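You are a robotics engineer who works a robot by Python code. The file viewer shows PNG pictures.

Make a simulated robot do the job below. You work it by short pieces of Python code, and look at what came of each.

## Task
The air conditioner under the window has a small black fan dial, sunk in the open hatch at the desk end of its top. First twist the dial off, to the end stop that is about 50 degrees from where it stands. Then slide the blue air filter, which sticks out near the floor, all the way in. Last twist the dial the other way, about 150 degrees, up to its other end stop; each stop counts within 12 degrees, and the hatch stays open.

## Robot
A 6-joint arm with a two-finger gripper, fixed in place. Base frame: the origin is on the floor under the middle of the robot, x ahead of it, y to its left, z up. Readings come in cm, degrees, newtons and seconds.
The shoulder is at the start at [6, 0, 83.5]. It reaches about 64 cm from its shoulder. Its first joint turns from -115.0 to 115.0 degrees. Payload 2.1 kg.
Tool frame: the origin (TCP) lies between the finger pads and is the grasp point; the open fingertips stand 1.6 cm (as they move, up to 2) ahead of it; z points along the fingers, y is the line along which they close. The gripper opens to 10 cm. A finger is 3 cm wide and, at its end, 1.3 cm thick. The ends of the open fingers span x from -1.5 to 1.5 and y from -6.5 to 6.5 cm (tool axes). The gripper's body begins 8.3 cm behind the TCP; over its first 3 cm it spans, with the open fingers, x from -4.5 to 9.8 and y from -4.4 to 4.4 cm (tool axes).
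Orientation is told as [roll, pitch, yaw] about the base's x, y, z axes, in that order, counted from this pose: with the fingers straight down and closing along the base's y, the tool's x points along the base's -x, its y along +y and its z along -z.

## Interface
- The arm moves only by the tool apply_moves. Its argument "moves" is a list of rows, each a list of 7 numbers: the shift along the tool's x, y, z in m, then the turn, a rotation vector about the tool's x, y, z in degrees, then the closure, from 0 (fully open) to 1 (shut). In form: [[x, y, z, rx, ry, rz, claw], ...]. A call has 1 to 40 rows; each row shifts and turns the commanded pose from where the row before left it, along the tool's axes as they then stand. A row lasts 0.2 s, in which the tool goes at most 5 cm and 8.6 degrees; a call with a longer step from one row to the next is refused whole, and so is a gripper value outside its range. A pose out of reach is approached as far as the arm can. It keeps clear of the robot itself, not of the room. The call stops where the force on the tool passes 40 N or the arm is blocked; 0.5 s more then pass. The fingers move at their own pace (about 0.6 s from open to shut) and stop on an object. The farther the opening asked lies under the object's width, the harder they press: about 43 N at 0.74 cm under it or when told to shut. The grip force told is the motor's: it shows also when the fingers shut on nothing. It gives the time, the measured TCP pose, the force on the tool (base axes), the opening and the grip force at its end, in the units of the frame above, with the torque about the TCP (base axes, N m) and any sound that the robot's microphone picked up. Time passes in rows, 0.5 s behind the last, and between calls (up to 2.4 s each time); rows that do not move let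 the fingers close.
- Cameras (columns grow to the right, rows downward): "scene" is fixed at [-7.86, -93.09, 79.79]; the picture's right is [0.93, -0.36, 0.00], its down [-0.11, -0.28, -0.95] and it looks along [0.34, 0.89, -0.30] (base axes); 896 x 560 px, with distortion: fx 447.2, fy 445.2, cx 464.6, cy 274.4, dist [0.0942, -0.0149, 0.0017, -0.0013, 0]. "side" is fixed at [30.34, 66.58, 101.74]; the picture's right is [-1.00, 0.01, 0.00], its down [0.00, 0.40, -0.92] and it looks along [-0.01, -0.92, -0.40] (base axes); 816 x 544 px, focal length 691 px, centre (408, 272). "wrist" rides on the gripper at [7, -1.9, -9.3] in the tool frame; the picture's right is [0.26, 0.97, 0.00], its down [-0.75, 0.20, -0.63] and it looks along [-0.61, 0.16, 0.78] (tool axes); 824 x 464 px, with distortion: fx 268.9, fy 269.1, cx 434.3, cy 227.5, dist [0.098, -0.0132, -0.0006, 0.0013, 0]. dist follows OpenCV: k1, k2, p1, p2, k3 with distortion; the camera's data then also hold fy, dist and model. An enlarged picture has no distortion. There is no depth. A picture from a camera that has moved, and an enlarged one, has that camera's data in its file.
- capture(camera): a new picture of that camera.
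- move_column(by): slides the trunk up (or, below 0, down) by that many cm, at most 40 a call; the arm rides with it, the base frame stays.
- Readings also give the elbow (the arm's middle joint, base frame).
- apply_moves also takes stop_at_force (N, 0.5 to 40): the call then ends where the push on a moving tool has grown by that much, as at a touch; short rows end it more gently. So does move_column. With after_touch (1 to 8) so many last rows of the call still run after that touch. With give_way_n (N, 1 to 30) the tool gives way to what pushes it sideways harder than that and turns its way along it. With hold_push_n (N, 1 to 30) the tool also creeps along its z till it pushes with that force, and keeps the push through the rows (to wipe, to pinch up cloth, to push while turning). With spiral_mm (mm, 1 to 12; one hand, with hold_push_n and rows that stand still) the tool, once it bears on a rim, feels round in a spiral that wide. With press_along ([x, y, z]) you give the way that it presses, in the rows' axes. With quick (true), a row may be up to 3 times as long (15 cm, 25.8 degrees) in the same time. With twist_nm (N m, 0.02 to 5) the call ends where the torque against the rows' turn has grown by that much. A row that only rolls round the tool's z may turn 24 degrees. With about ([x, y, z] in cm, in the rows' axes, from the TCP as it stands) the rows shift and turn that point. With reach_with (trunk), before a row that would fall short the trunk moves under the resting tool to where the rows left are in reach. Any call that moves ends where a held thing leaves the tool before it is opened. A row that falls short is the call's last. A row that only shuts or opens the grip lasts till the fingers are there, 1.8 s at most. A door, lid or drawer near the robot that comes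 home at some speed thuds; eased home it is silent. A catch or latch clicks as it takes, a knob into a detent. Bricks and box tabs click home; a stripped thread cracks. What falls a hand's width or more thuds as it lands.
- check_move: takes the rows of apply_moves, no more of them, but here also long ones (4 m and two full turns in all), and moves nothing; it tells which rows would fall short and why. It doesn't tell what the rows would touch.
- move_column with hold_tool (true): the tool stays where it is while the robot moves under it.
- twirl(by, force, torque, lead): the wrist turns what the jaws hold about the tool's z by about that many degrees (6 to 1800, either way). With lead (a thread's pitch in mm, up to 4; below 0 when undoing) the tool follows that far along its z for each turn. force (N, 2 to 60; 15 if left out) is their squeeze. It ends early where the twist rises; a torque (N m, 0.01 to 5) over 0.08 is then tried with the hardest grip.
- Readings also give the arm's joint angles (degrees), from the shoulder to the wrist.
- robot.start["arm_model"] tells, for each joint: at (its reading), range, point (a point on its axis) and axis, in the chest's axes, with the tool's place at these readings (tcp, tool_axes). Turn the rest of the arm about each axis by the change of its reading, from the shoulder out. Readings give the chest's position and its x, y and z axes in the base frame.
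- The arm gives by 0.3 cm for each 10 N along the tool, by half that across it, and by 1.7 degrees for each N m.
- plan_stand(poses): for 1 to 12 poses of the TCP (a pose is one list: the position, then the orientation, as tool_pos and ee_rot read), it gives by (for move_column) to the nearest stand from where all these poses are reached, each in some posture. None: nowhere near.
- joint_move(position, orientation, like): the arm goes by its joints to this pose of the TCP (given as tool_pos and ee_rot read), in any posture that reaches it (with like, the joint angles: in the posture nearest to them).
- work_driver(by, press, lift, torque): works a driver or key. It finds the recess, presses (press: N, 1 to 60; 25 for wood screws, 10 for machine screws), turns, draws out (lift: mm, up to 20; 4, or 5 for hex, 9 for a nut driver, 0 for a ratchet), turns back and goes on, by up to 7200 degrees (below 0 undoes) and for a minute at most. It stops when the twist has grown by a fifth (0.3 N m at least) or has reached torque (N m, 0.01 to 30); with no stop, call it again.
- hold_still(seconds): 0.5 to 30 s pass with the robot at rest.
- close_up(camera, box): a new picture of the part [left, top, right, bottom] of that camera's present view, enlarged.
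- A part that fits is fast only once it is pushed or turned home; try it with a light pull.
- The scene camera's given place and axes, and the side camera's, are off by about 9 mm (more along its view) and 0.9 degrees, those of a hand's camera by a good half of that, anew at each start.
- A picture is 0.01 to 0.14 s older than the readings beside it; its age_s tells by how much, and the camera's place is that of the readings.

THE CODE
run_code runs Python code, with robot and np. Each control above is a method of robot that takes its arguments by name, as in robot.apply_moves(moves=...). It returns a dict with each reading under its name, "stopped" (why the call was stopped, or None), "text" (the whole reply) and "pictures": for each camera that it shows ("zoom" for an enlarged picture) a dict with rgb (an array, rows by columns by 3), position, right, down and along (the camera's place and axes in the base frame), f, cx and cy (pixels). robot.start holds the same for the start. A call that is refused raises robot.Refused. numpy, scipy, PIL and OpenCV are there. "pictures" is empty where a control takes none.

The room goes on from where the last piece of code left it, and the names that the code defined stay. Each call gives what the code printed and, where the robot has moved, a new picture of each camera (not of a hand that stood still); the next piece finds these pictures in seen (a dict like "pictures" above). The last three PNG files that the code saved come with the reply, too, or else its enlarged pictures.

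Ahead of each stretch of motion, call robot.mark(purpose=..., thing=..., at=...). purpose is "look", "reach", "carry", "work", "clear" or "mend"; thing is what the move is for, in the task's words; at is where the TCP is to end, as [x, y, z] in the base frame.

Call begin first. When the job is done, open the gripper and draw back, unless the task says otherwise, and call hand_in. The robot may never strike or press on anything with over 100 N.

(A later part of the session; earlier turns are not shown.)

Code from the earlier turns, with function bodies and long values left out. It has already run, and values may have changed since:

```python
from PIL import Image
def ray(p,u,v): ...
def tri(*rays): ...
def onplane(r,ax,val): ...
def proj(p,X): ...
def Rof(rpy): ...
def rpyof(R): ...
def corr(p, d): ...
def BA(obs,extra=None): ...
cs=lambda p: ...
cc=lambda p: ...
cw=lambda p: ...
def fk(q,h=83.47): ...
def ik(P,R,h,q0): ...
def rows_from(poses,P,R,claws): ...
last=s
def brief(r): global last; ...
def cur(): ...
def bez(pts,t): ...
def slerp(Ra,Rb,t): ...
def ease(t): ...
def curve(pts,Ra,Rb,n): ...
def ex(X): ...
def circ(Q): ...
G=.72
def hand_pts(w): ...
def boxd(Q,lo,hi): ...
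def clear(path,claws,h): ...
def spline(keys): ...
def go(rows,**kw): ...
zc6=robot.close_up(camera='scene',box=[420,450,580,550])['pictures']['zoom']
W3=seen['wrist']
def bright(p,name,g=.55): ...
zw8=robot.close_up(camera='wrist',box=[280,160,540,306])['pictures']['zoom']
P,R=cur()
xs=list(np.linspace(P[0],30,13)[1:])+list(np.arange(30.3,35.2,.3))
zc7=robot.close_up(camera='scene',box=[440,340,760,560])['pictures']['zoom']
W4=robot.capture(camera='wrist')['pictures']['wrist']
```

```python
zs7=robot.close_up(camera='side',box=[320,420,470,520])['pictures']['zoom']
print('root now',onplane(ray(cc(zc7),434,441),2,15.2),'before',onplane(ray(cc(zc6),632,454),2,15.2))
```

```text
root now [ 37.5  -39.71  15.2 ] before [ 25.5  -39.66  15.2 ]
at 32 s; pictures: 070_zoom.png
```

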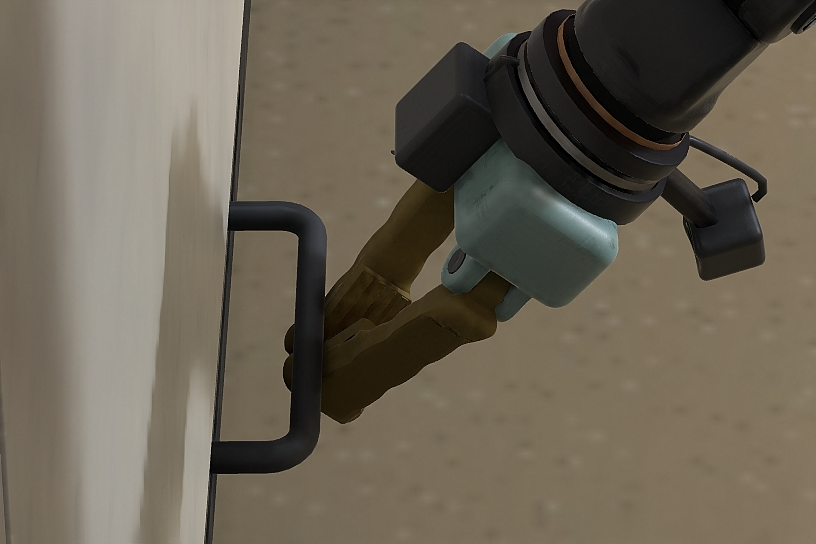

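```python
P,R=cur()
robot.mark(purpose='clear',thing='blue air filter',at=[28,-21,34.5])
path,cl=spline([(0,*P,*last['ee_rot'],1),(1,32.2,-33,14.3,0,-39.7,0,1),(2,30.3,-33,14.7,0,-39,1,1),(3,28.7,-32.4,16.3,0,-37,4,1),(5,27.5,-29.2,22,0,-31,14,.85),(7,27.5,-24.8,29,0,-24,26,.7),(9,27.9,-21.6,33.7,0,-19,34,.62),(10,28,-21,34.5,0,-18,35,.6)])
clear(path,cl,50.76)
r=go(rows_from(path,P,R,cl))
assert not r['stopped']
robot.mark(purpose='reach',thing='fan dial',at=[47.55,-1.78,67.2])
brief(robot.move_column(by=40))
zc8=robot.close_up(camera='scene',box=[440,340,760,560])['pictures']['zoom'];bright(zc8,'b.png',.7)
```

```text
[ 32.2 -33.   14.3] [  0.  -39.7   0. ] front 4.3 [  70.   93.    0.   53.   69.   40. -127.] 0.0
[ 30.3 -33.   14.7] [  0. -39.   1.] front 5.5 [  73.   91.    0.   58.   67.   41. -130.] 0.0
[ 28.7 -32.4  16.3] [  0. -37.   4.] front 6.0 [  74.   84.    0.   66.   64.   41. -132.] 0.0
[ 27.87 -31.06  18.86] [  0.   -34.22   8.55] front 6.3 [  74.   76.    0.   75.   59.   40. -133.] 0.0
[ 27.5 -29.2  22. ] [ -0. -31.  14.] front 6.5 [  72.   66.    0.   85.   53.   40. -131.] 0.0
[ 27.5  -27.    25.58] [  0.   -27.42  20.16] front 6.3 [  69.   55.    0.   93.   45.   40. -126.] 0.0
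[ 27.5 -24.8  29. ] [ -0. -24.  26.] front 6.0 [  65.   46.    0.   99.   38.   42. -121.] 0.0
[ 27.67 -22.94  31.77] [ -0.   -21.11  30.83] front 5.7 [  61.   38.    0.  103.   31.   44. -116.] 0.0
[ 27.9 -21.6  33.7] [  0. -19.  34.] front 5.0 [  58.   33.    0.  105.   27.   46. -112.] 0.0
[ 28.  -21.   34.5] [  0. -18.  35.] front 4.8 [  57.   31.    0.  106.   25.   47. -109.] 0.0
time: 33.3
tool_pos: [29.93, -32.83, 14.52]
ee_rot: [-0.2, -37.7, 1.0]
force: [0.0, 2.6, -3.9]
torque: [0.06, 0.04, 0.03]
gripper_width: 1.98
grasp_force: 0.0
joint angles: [72.6, 89.4, 0.0, 60.5, 67.4, 39.4, -131.1]
elbow: [12.57, -20.63, 48.06]
joints allow a turn about the tool's z of: [300.0, -40.0]
trunk travel left (down, up): [-14.1, 84.9]
chest position: [0.09, 0.03, 50.78]
chest axes: [[1.0, 0.001, -0.0005], [-0.001, 1.0, 0.0006], [0.0005, -0.0006, 1.0]]
stops so far: 1, the hardest at 48 N
stopped in row 4: the force on the tool passed its limit at 48 N (the readings are from after the stop); the commanded pose is now the measured one
Traceback (most recent call last):
  File "code21", line 7, in <module>
    assert not r['stopped']
           ^^^^^^^^^^^^^^^^
AssertionError
at 33 s; hardest force stop 48 N; pictures: scene, wrist, side
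```

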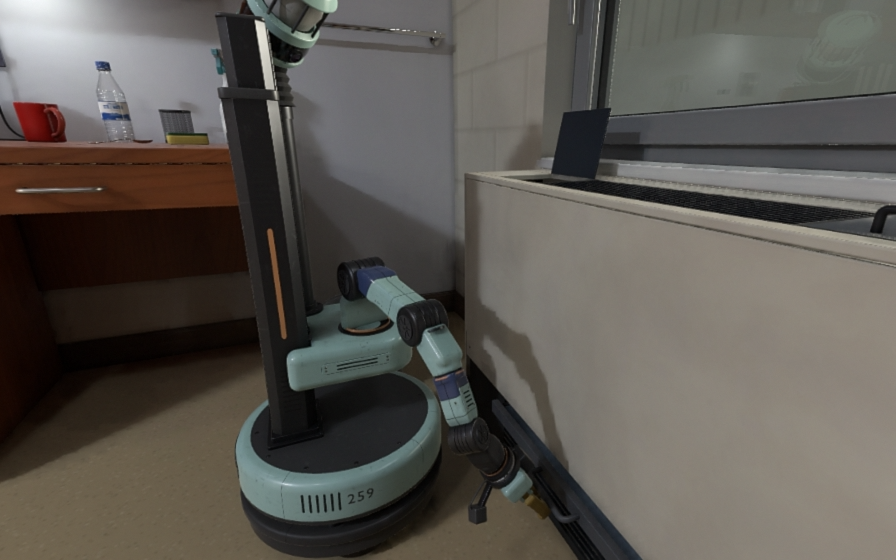

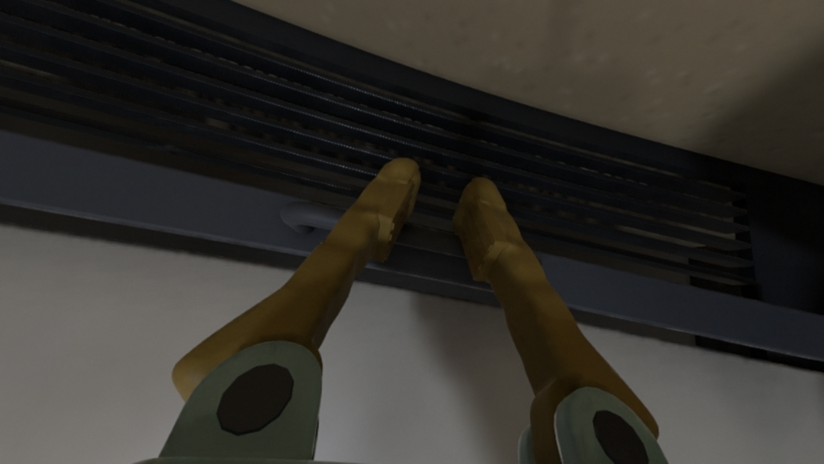

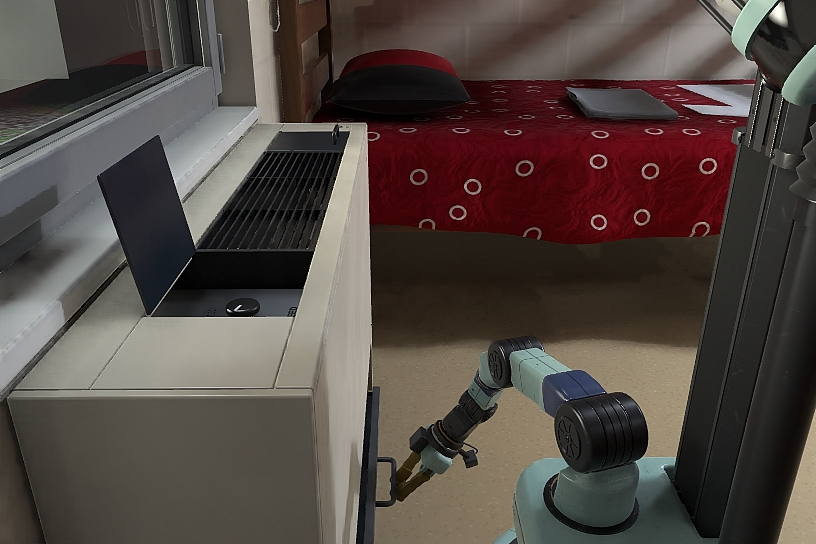

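```python
zs8=robot.close_up(camera='side',box=[350,440,450,520])['pictures']['zoom'];bright(zs8,'a.png',.6)
zc8=robot.close_up(camera='scene',box=[490,460,620,545])['pictures']['zoom'];bright(zc8,'b.png',.6)
zw9=robot.close_up(camera='wrist',box=[270,140,570,310])['pictures']['zoom'];bright(zw9,'c.png',.5)
```

```text
at 34 s; pictures: a.png, b.png, c.png
```

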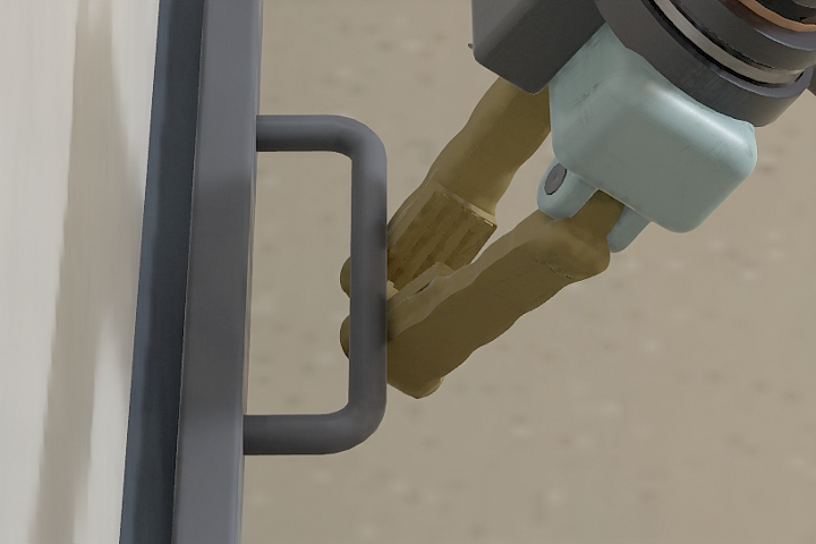

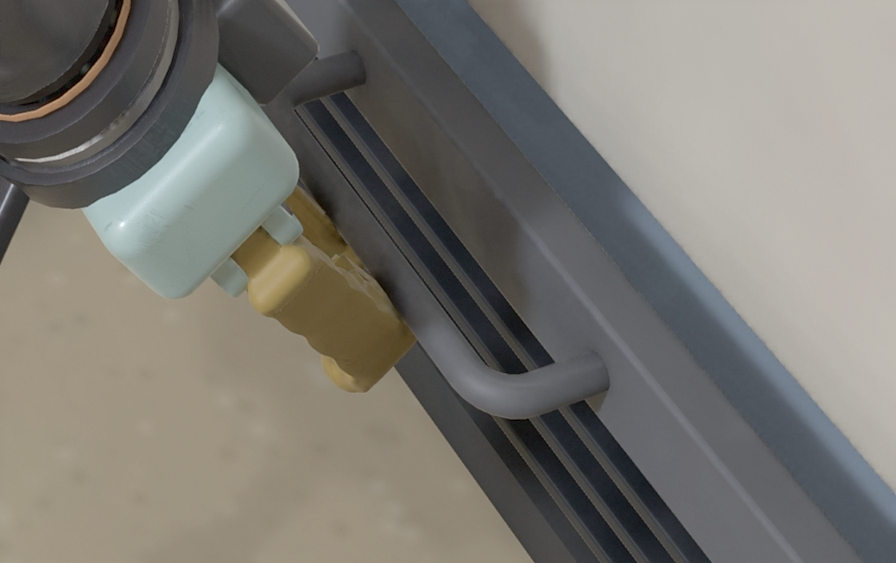

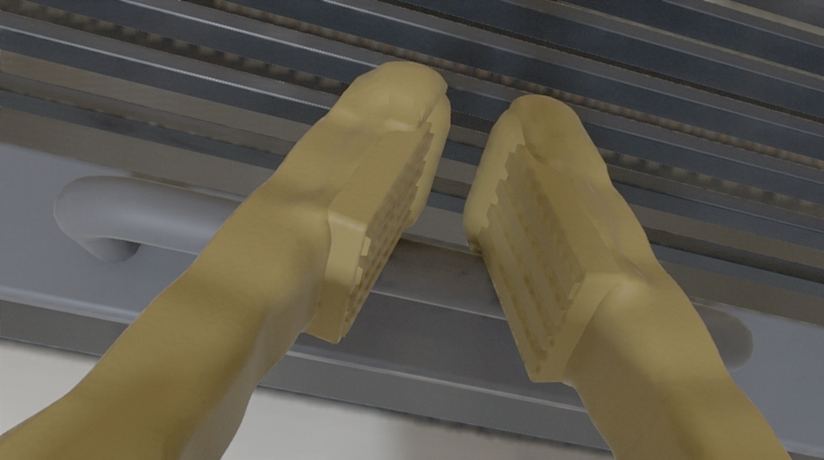

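```python
print('root',onplane(ray(cc(zc8),603,372),2,15.2))
P,R=cur()
robot.mark(purpose='mend',thing='blue air filter',at=[33.2,-32.8,14.4])
xs=[30.4,30.9,31.4,31.9,32.3]+list(np.arange(32.6,35.1,.25))
r=go(rows_from([([x,P[1],P[2]-.1],R) for x in xs],P,R,.8),stop_at_force=15)
zc9=robot.close_up(camera='scene',box=[490,460,620,545])['pictures']['zoom'];bright(zc9,'b.png',.6)
zs9=robot.close_up(camera='side',box=[320,420,470,520])['pictures']['zoom'];bright(zs9,'a.png',.8)
```

```text
root [ 34.38 -39.7   15.2 ]
time: 36.4
tool_pos: [33.05, -33.07, 14.52]
ee_rot: [-0.2, -37.7, 0.8]
force: [-3.6, 0.0, -3.2]
torque: [0.04, 0.0, -0.1]
gripper_width: 1.99
grasp_force: 0.3
joint angles: [67.6, 92.5, 0.0, 52.4, 64.7, 38.9, -122.0]
elbow: [14.31, -20.02, 46.64]
joints allow a turn about the tool's z of: [290.0, -50.0]
trunk travel left (down, up): [-14.1, 84.9]
chest position: [0.1, 0.04, 50.74]
chest axes: [[1.0, 0.0001, -0.0003], [-0.0001, 1.0, 0.0004], [0.0003, -0.0004, 1.0]]
stops so far: 1, the hardest at 48 N
stopped in row 11: the force on the tool changed by as much as was asked; the commanded pose now lies on the row's line, as far along as the tool got
at 36 s; pictures: scene, wrist, side, b.png, a.png
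```

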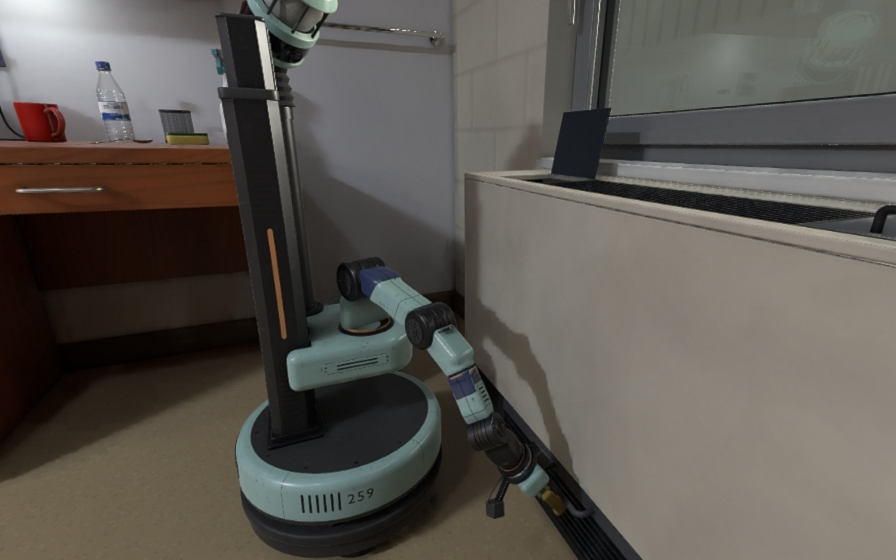

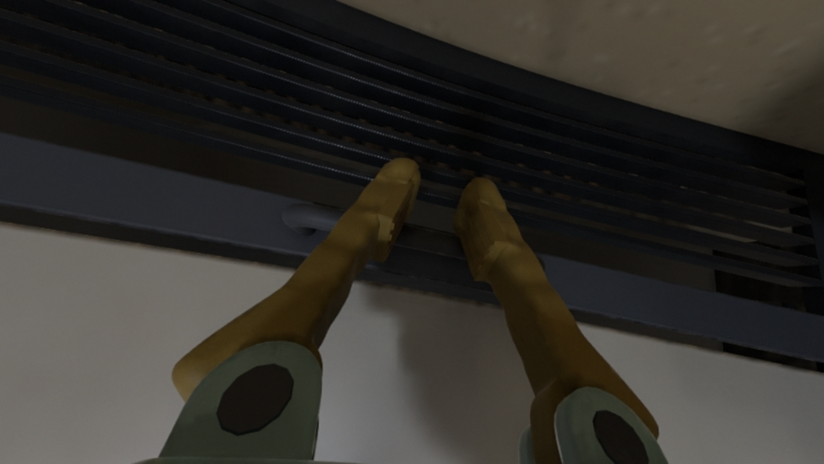

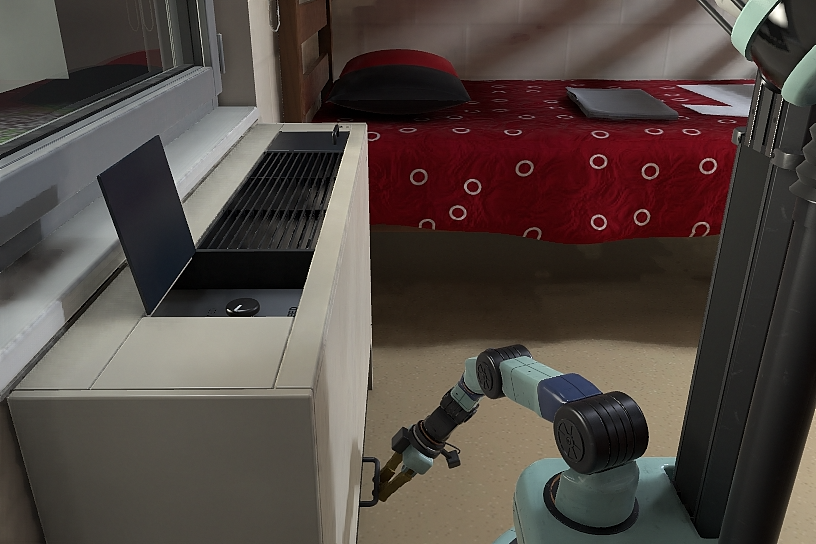

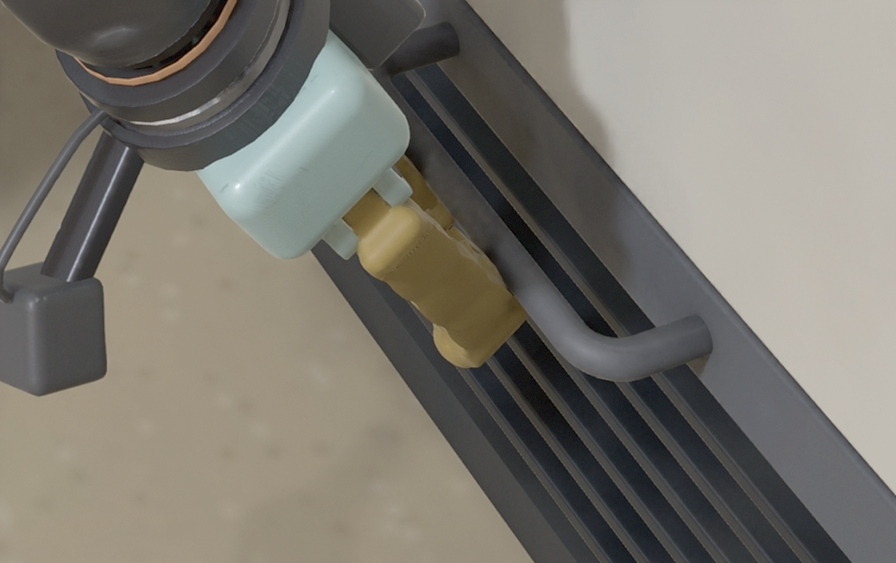

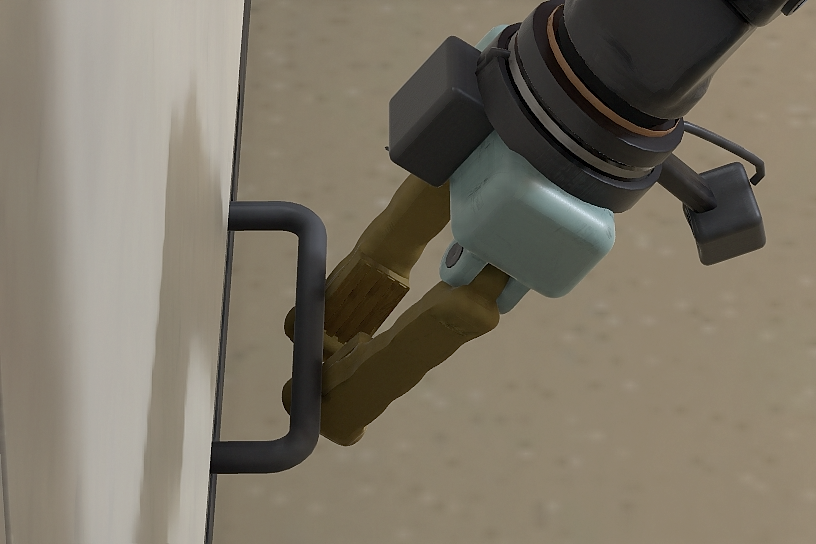

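```python
P,R=cur();e=last['ee_rot']
robot.mark(purpose='clear',thing='blue air filter',at=[28.3,-33,13.2])
path=[([x,P[1],z],R) for x,z in [(33.03,14.15),(32.9,13.6),(32.4,13.15),(31.3,13.0),(29.9,13.0),(28.8,13.05),(28.3,13.2)]]
r=go(rows_from(path,P,R,.8))
zs10=robot.close_up(camera='side',box=[320,420,470,520])['pictures']['zoom'];bright(zs10,'a.png',.8)
```

```text
time: 38.1
tool_pos: [28.38, -33.01, 13.3]
ee_rot: [-0.3, -37.8, 0.9]
force: [0.5, 0.4, -0.5]
torque: [0.02, 0.02, -0.01]
gripper_width: 1.97
grasp_force: 0.0
joint angles: [75.0, 92.7, 0.0, 57.5, 66.4, 40.3, -132.3]
elbow: [11.65, -20.87, 46.74]
joints allow a turn about the tool's z of: [300.0, -40.0]
trunk travel left (down, up): [-14.1, 84.9]
chest position: [0.08, 0.06, 50.74]
chest axes: [[1.0, -0.0001, 0.0], [0.0001, 1.0, 0.0], [0.0, 0.0, 1.0]]
stops so far: 1, the hardest at 48 N
at 38 s; pictures: scene, wrist, side, a.png
```

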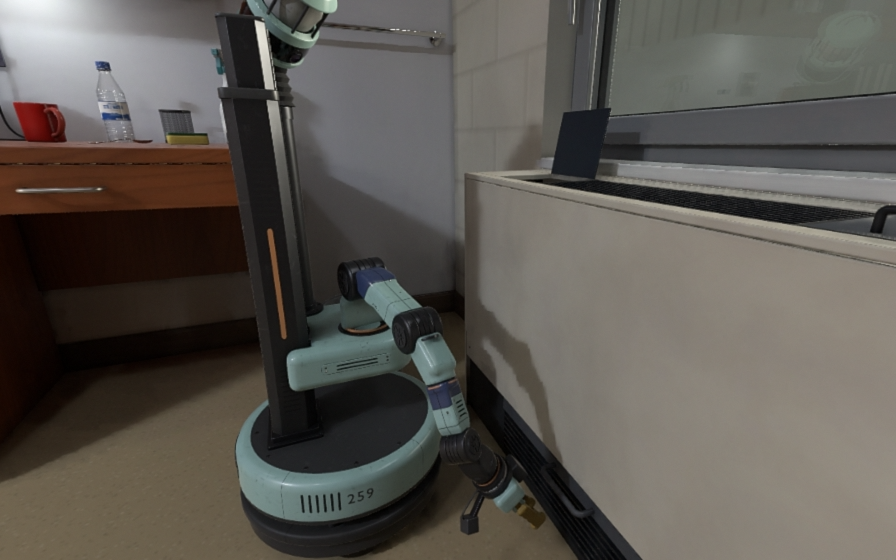

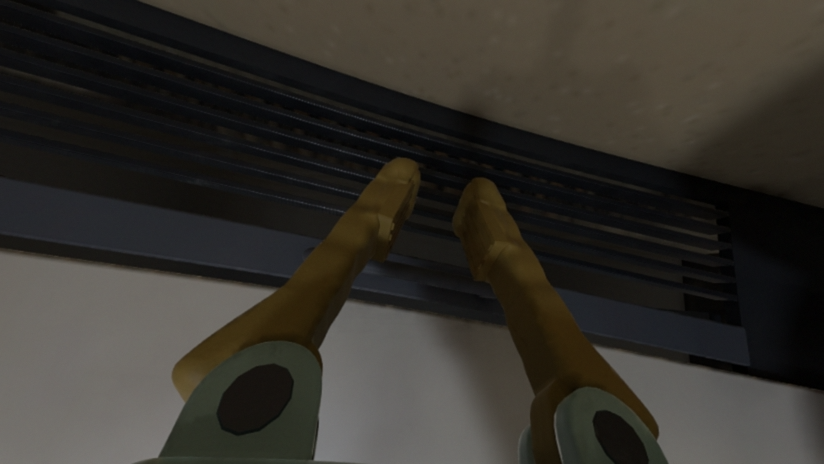

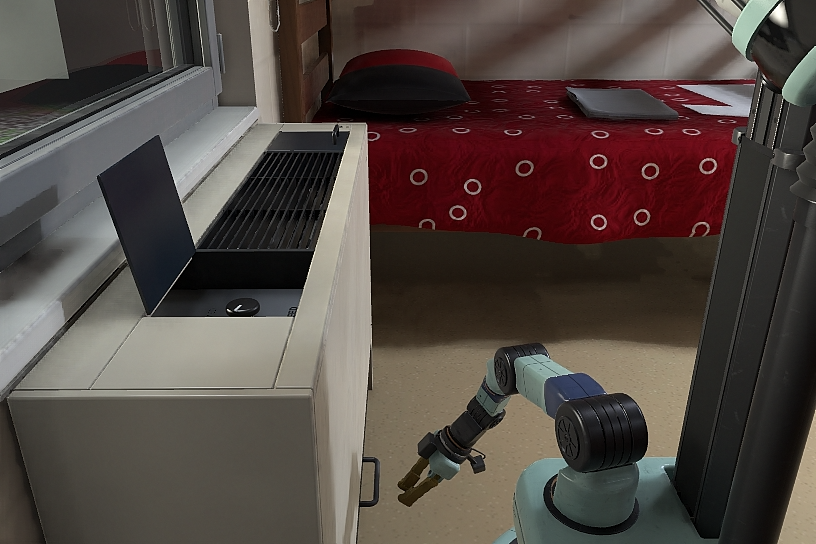

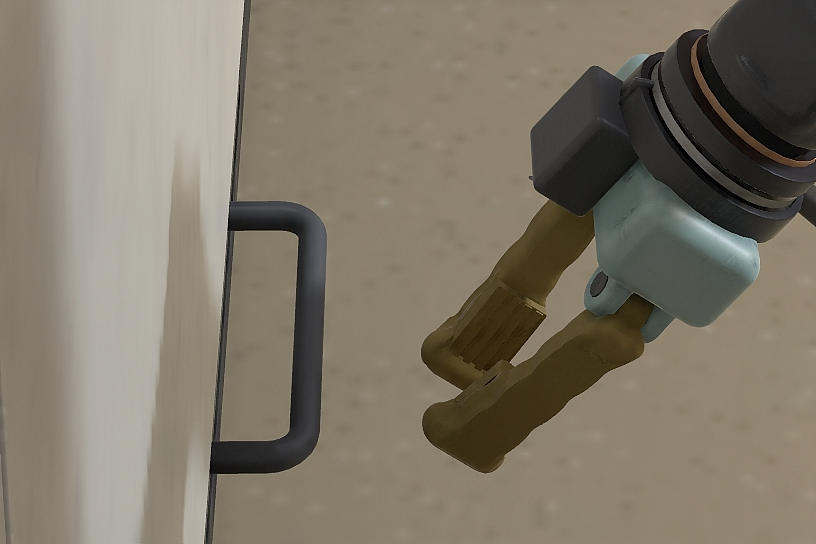

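```python
robot.mark(purpose='reach',thing='fan dial',at=[47.55,-1.78,67.2])
r=robot.move_column(by=40);brief(r)
P,R=cur()
path,cl=spline([(0,*P,*last['ee_rot'],.8),(1,28.3,-32.7,54.1,0,-37,2,.8),(3,27.8,-30.3,59.5,0,-32,10,.75),(6,27.8,-24,70,0,-22,27,.6),(8,30,-18.5,75,0,-16,39,.5),(10,35.5,-12.3,76.5,0,-10,51,.45),(12,41.5,-6.5,76.2,0,-4.5,62,.45),(14,45.6,-3,74.8,0,-1,71,.45),(16,47.1,-1.9,72.9,0,0,74.7,.45),(17,47.3,-1.8,72.3,0,0,75,.45)])
clear(path,cl,90.56)
rows=rows_from(path,P,R,cl)
print(np.linalg.norm(np.array(rows)[:,:3],axis=1)*100,np.linalg.norm(np.array(rows)[:,3:6],axis=1))
print(robot.check_move(moves=rows)['text'])
```

```text
time: 43.3
tool_pos: [28.28, -33.07, 53.19]
ee_rot: [-0.3, -37.7, 0.9]
force: [0.4, 0.2, 0.8]
torque: [0.0, 0.01, 0.01]
gripper_width: 1.97
grasp_force: 0.0
joint angles: [74.9, 92.6, 0.0, 57.7, 66.5, 40.2, -132.4]
elbow: [11.9, -20.81, 86.45]
trunk travel left (down, up): [-54.1, 44.9]
chest position: [0.16, 0.02, 90.48]
chest axes: [[1.0, 0.0, 0.0], [0.0, 1.0, 0.0], [0.0, 0.0, 1.0]]
stops so far: 1, the hardest at 48 N
[ 28.3 -32.7  54.1] [  0. -37.   2.] front 6.0 [  75.   89.    0.   61.   65.   40. -132.] 0.0
[ 28.05 -31.74  56.37] [  0.   -34.95   5.25] front 6.1 [  74.   82.    0.   70.   63.   39. -133.] 0.0
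[ 27.8 -30.3  59.5] [  0. -32.  10.] front 6.2 [  72.   72.    0.   80.   57.   39. -131.] 0.0
[ 27.8  -28.53  62.92] [  0.   -28.85  15.17] front 6.0 [  70.   62.    0.   88.   50.   39. -127.] 0.0
[ 27.8  -26.37  66.67] [  0.   -25.36  21.03] front 5.8 [  66.   51.    0.   96.   42.   40. -122.] 0.0
[ 27.8 -24.   70. ] [ -0. -22.  27.] front 5.5 [  62.   42.    0.  101.   34.   42. -116.] 0.0
[ 28.51 -21.38  72.93] [ -0.   -18.96  32.96] front 4.7 [  57.   34.    0.  105.   28.   44. -110.] 0.0
[ 30.  -18.5  75. ] [ -0. -16.  39.] front 4.2 [  49.   29.    0.  106.   22.   47. -104.] 0.0
[ 32.43 -15.42  76.04] [  0.   -12.97  45.07] front 4.1 [ 40.  27.   0. 104.  17.  48. -96.] 0.0
[ 35.5 -12.3  76.5] [ -0. -10.  51.] front 4.0 [ 29.  29.   0.  98.  13.  51. -88.] 0.0
[38.61 -9.2  76.41] [ 0.   -7.07 56.7 ] grille 3.9 [ 20.  34.   0.  90.   8.  55. -82.] 0.0
[41.5 -6.5 76.2] [-0.  -4.5 62. ] front 3.8 [ 13.  41.   0.  78.   5.  60. -77.] 0.0
[43.88 -4.41 75.64] [ 0.   -2.41 67.08] front 3.3 [  8.  48.   0.  66.   3.  66. -76.] 0.0
[45.6 -3.  74.8] [ 0. -1. 71.] front 2.6 [  5.  55.   0.  54.   1.  70. -76.] 0.0
[46.55 -2.28 73.83] [ 0.   -0.31 73.39] front 2.4 [  3.  60.   0.  47.   0.  73. -77.] 0.0
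[47.1 -1.9 72.9] [ 0.   0.  74.7] lid2 2.5 [  3.  64.   0.  42.   0.  74. -77.] 0.0
[47.3 -1.8 72.3] [ 0.  0. 75.] lid2 2.3 [  2.  65.   0.  40.   0.  74. -78.] 0.0
[0.98 2.47 3.46 3.85 4.32 4.09 4.   3.85 4.06 4.4  4.39 3.96 3.22 2.38
 1.54 1.14 0.64] [1.48 3.84 5.59 6.05 6.82 6.85 6.69 6.73 6.78 6.63 6.41 5.89 5.49 4.16
 2.49 1.35 0.3 ]
every row is in reach
at 43 s; pictures: scene, wrist, side
```

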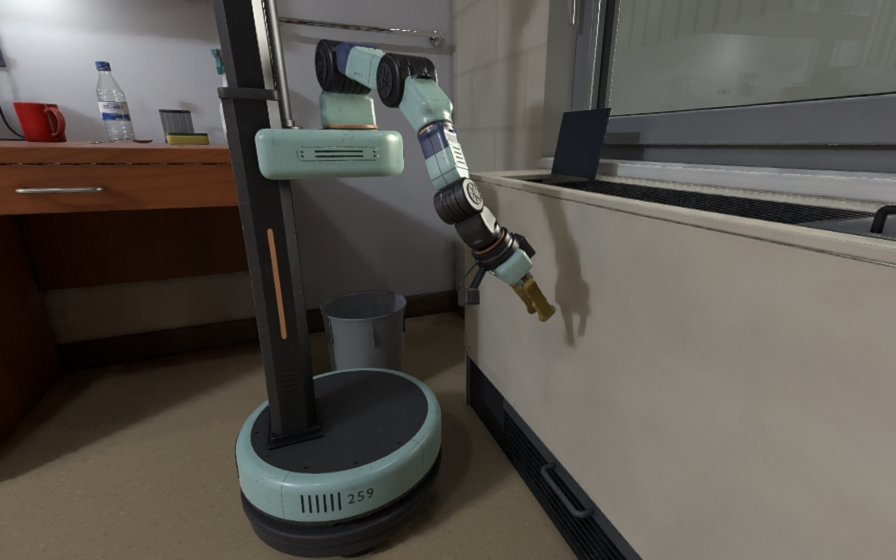

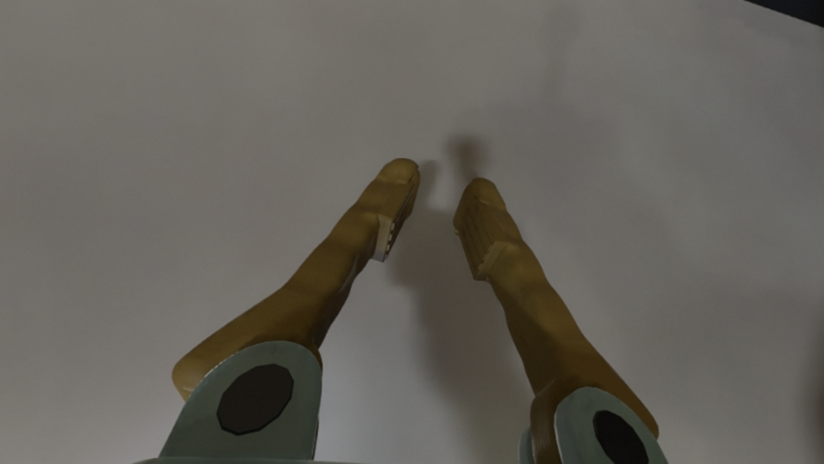

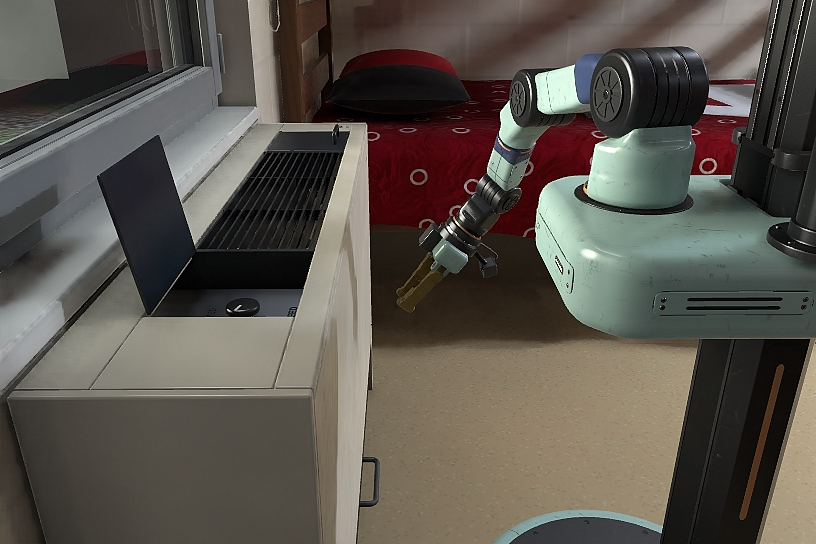

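```python
r=go(rows);assert not r['stopped']
P,R=cur()
P0=(P+np.array([47.3,-1.8,72.3]))/2
path=curve([P0,[47.52,-1.76,70],[47.52,-1.76,67.25]],R,Rof([0,0,75]),6)
r=go(rows_from(path,P0,R,.45),stop_at_force=6)
zw10=robot.close_up(camera='wrist',box=[320,130,560,290])['pictures']['zoom'];bright(zw10,'a.png',.7)
```

```text
time: 47.2
tool_pos: [47.09, -1.58, 72.4]
ee_rot: [-0.2, 0.1, 75.3]
force: [-0.9, 1.2, -0.3]
torque: [0.03, 0.0, 0.02]
gripper_width: 5.6
grasp_force: 0.1
joint angles: [2.3, 64.4, 0.0, 42.2, -0.1, 73.3, -77.6]
elbow: [27.1, -0.77, 97.14]
joints allow a turn about the tool's z of: [250.0, -90.0]
trunk travel left (down, up): [-54.1, 44.9]
chest position: [0.16, 0.03, 90.48]
chest axes: [[1.0, 0.0, 0.0], [0.0, 1.0, -0.0001], [0.0, 0.0001, 1.0]]
stops so far: 1, the hardest at 48 N
time: 49.6
tool_pos: [47.58, -1.77, 67.27]
ee_rot: [0.0, 0.1, 74.7]
force: [-0.3, -0.2, 0.2]
torque: [-0.01, 0.03, 0.01]
gripper_width: 5.6
grasp_force: 0.1
joint angles: [2.3, 73.0, 0.0, 39.0, -0.1, 68.0, -77.1]
elbow: [27.69, -0.85, 93.98]
joints allow a turn about the tool's z of: [250.0, -90.0]
trunk travel left (down, up): [-54.1, 44.9]
chest position: [0.17, 0.03, 90.47]
chest axes: [[1.0, 0.0, -0.0002], [0.0, 1.0, -0.0001], [0.0002, 0.0001, 1.0]]
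stops so far: 1, the hardest at 48 N
at 50 s; pictures: scene, wrist, side, a.png
```

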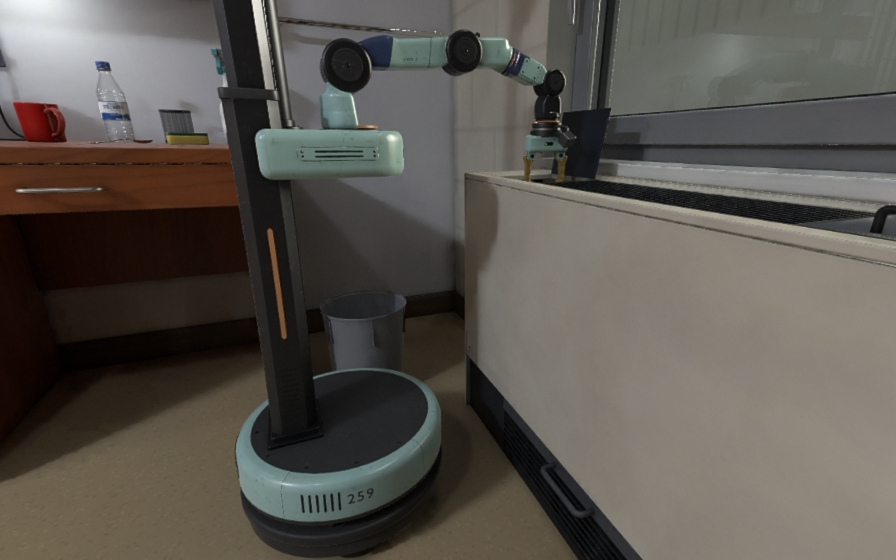

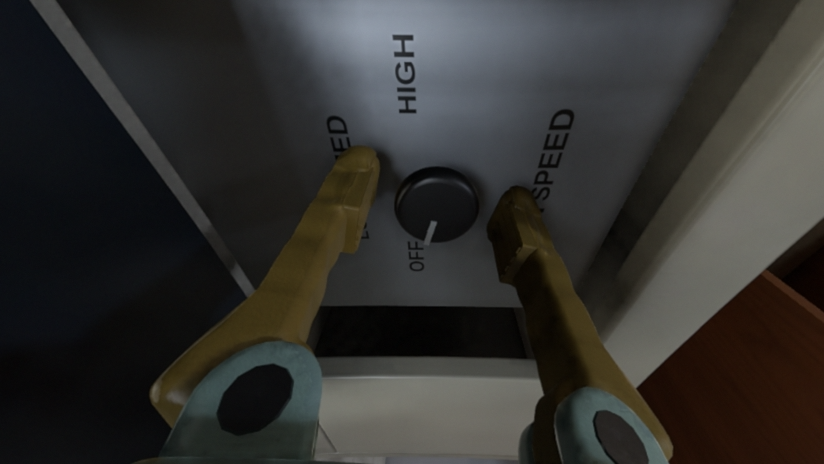

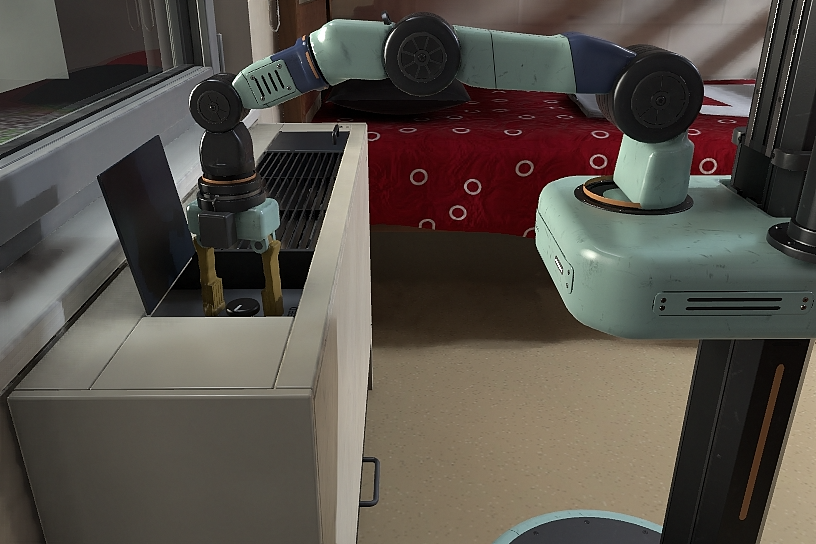

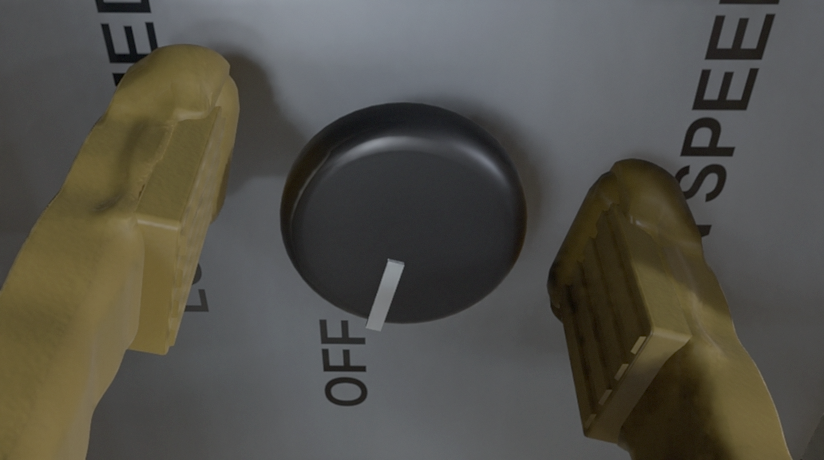

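```python
robot.mark(purpose='work',thing='fan dial',at=[47.58,-1.77,67.25])
steps=[4,8,12,14,14,14,14,14,14,12,10,7,5,3,2,2,1.5,1.5,1.5,1.5];print(sum(steps))
rows=[[0,0,0,0,0,0,G]]+[[0,0,0,0,0,a,G] for a in steps]
r=go(rows,twist_nm=0.35)
zw11=robot.close_up(camera='wrist',box=[320,130,560,290])['pictures']['zoom'];bright(zw11,'a.png',.7)
```

```text
155.0
time: 54.3
tool_pos: [47.63, -1.61, 67.2]
ee_rot: [-0.1, 0.2, -75.1]
force: [-0.5, 0.9, 0.3]
torque: [0.0, 0.08, -0.04]
gripper_width: 3.4
grasp_force: 24.1
joint angles: [2.3, 73.7, 0.0, 37.8, 0.1, 68.6, 72.8]
elbow: [27.53, -0.73, 94.04]
joints allow a turn about the tool's z of: [100.0, -240.0]
trunk travel left (down, up): [-54.0, 45.0]
chest position: [0.17, 0.04, 90.48]
chest axes: [[1.0, -0.0003, -0.0002], [0.0003, 1.0, -0.0002], [0.0002, 0.0002, 1.0]]
stops so far: 1, the hardest at 48 N
stopped in row 20: the torque grew by the amount asked; the commanded pose is now the measured one
at 54 s; pictures: scene, wrist, side, a.png
```

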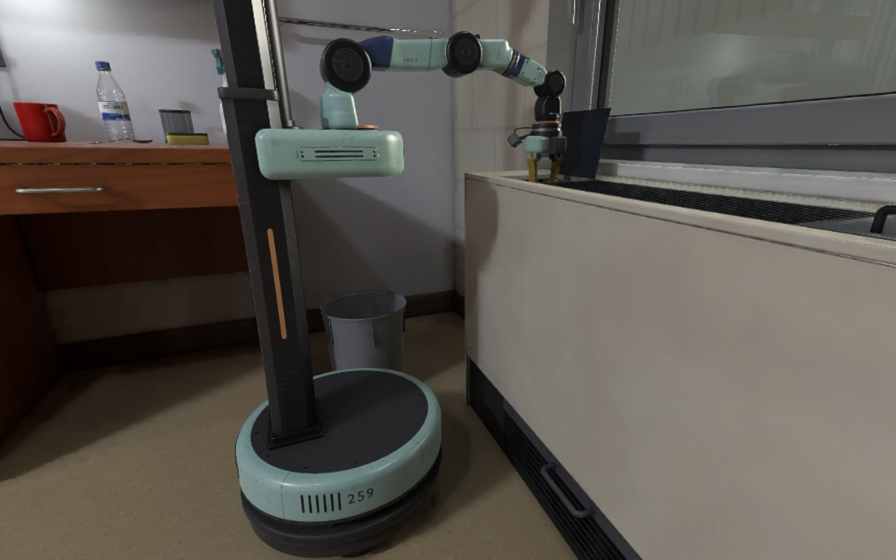

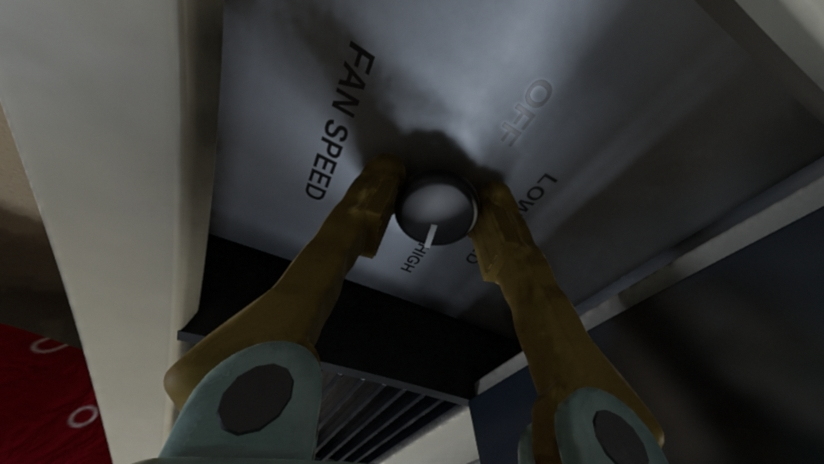

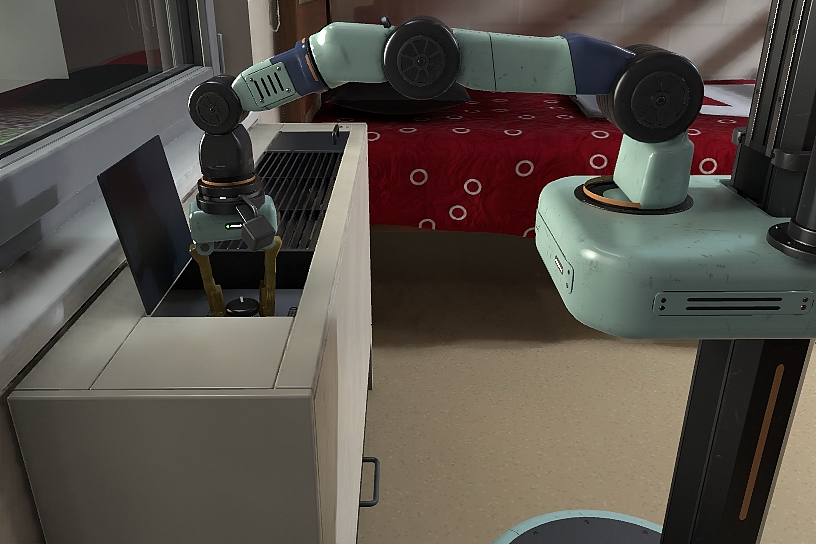

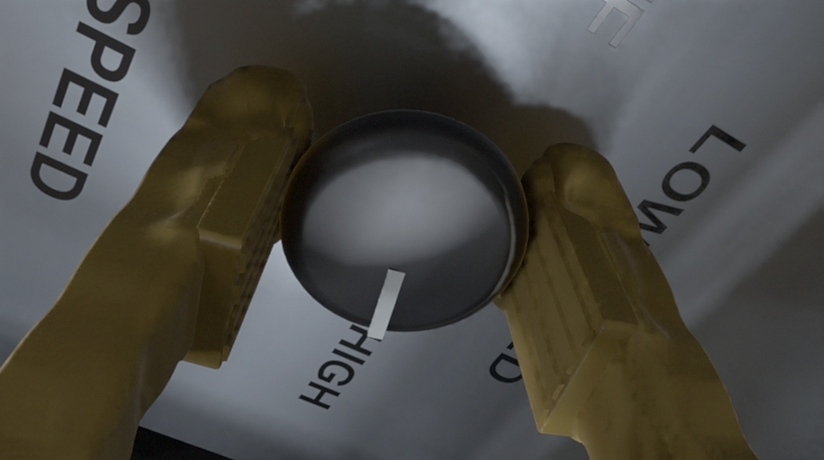

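```python
a=onplane(ray(cw(zw11),397,271),2,67.1);b=onplane(ray(cw(zw11),375,338),2,67.1);print('pointer',np.degrees(np.arctan2(*(b-a)[[1,0]])))
P,R=cur()
robot.mark(purpose='clear',thing='fan dial',at=[36,-3,84])
path,cl=spline([(0,*P,*last['ee_rot'],.45),(1,47.6,-1.65,68,0,0,-75,.45),(2,47.45,-1.7,70,0,0,-75,.45),(3,47,-1.7,72.6,0,0,-75,.45),(4,45.7,-1.8,75.6,0,0,-75,.45),(6,41,-2.3,80.5,0,0,-75,.2),(8,37,-2.9,83.4,0,0,-75,0),(9,36,-3,84,0,0,-75,0)])
r=go([[0,0,0,0,0,0,.45]]+rows_from(path,P,R,cl))
Wf=robot.capture(camera='wrist')['pictures']['wrist'];u,v=proj(cw(Wf),[47.5,-1.7,67])
zw12=robot.close_up(camera='wrist',box=[int(u-60),int(v-40),int(u+60),int(v+40)])['pictures']['zoom'];bright(zw12,'a.png',.7)
zs12=robot.close_up(camera='side',box=[320,420,470,520])['pictures']['zoom'];bright(zs12,'b.png',.8)
```

```text
pointer -74.1966072753837
time: 57.1
tool_pos: [35.91, -3.15, 84.01]
ee_rot: [0.4, -0.1, -74.9]
force: [0.3, 0.1, 1.2]
torque: [0.0, 0.03, -0.01]
gripper_width: 9.97
grasp_force: 0.1
joint angles: [5.9, 19.1, 0.0, 91.0, 0.1, 69.5, 69.0]
elbow: [15.65, -1.13, 109.96]
joints allow a turn about the tool's z of: [100.0, -240.0]
trunk travel left (down, up): [-54.0, 45.0]
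chest position: [0.13, 0.03, 90.47]
chest axes: [[1.0, 0.0, 0.0003], [0.0, 1.0, -0.0002], [-0.0003, 0.0002, 1.0]]
stops so far: 1, the hardest at 48 N
at 57 s; pictures: scene, wrist, side, a.png, b.png
```

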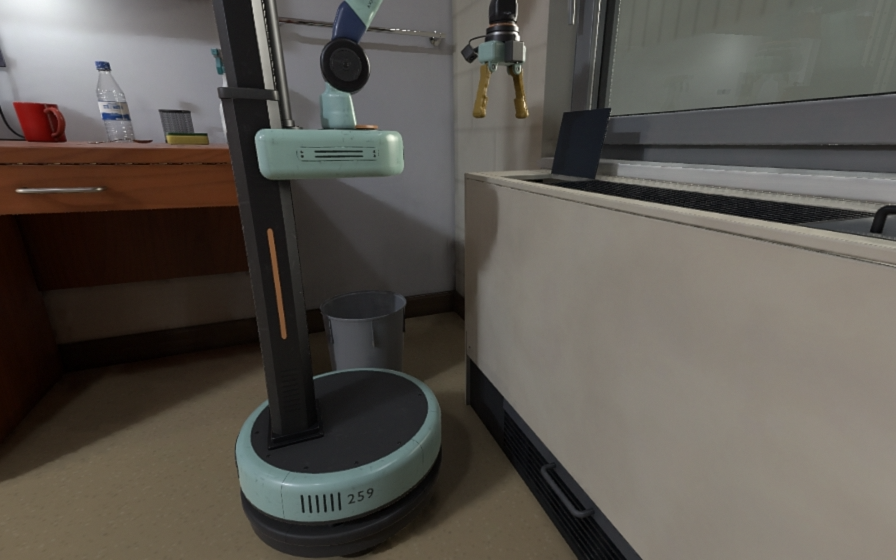

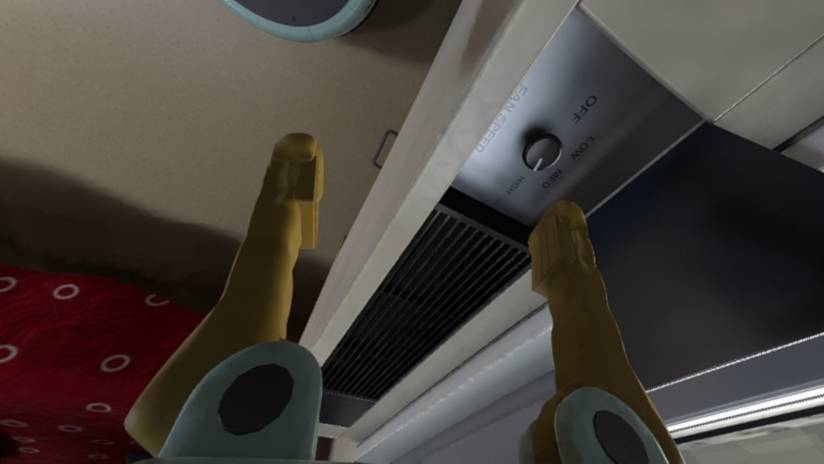

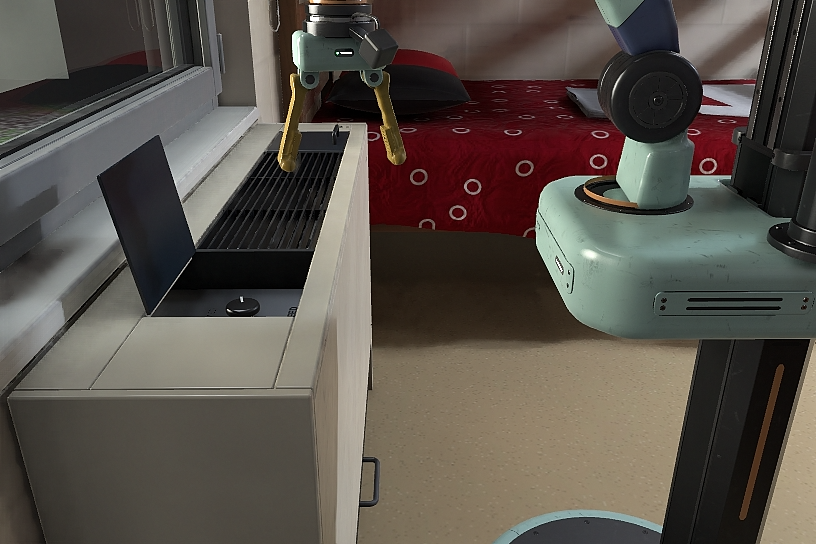

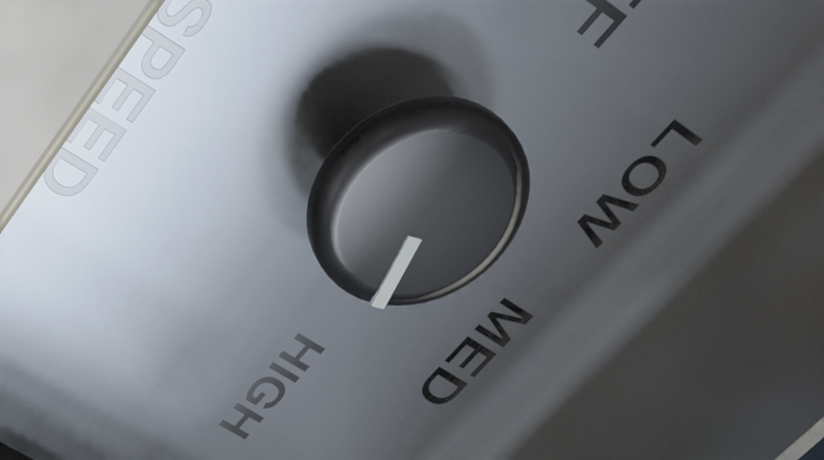

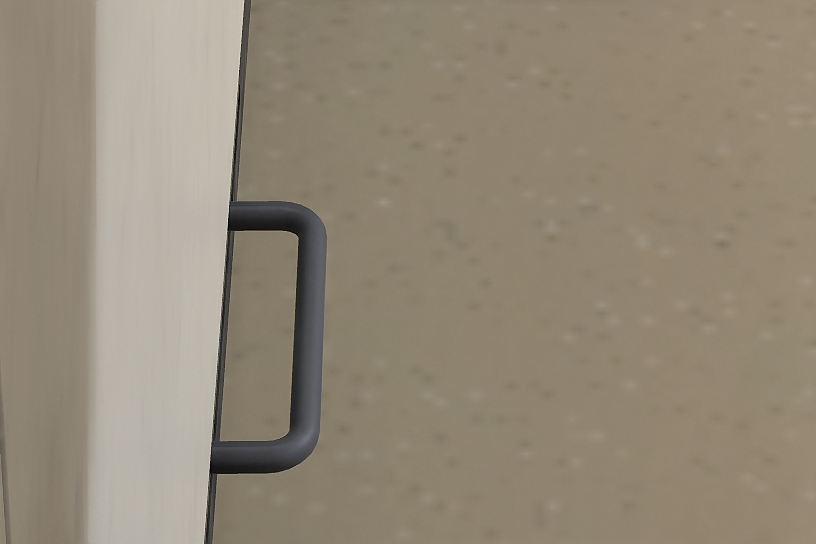

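Request:
hand_in()

```text
Handed in.
```

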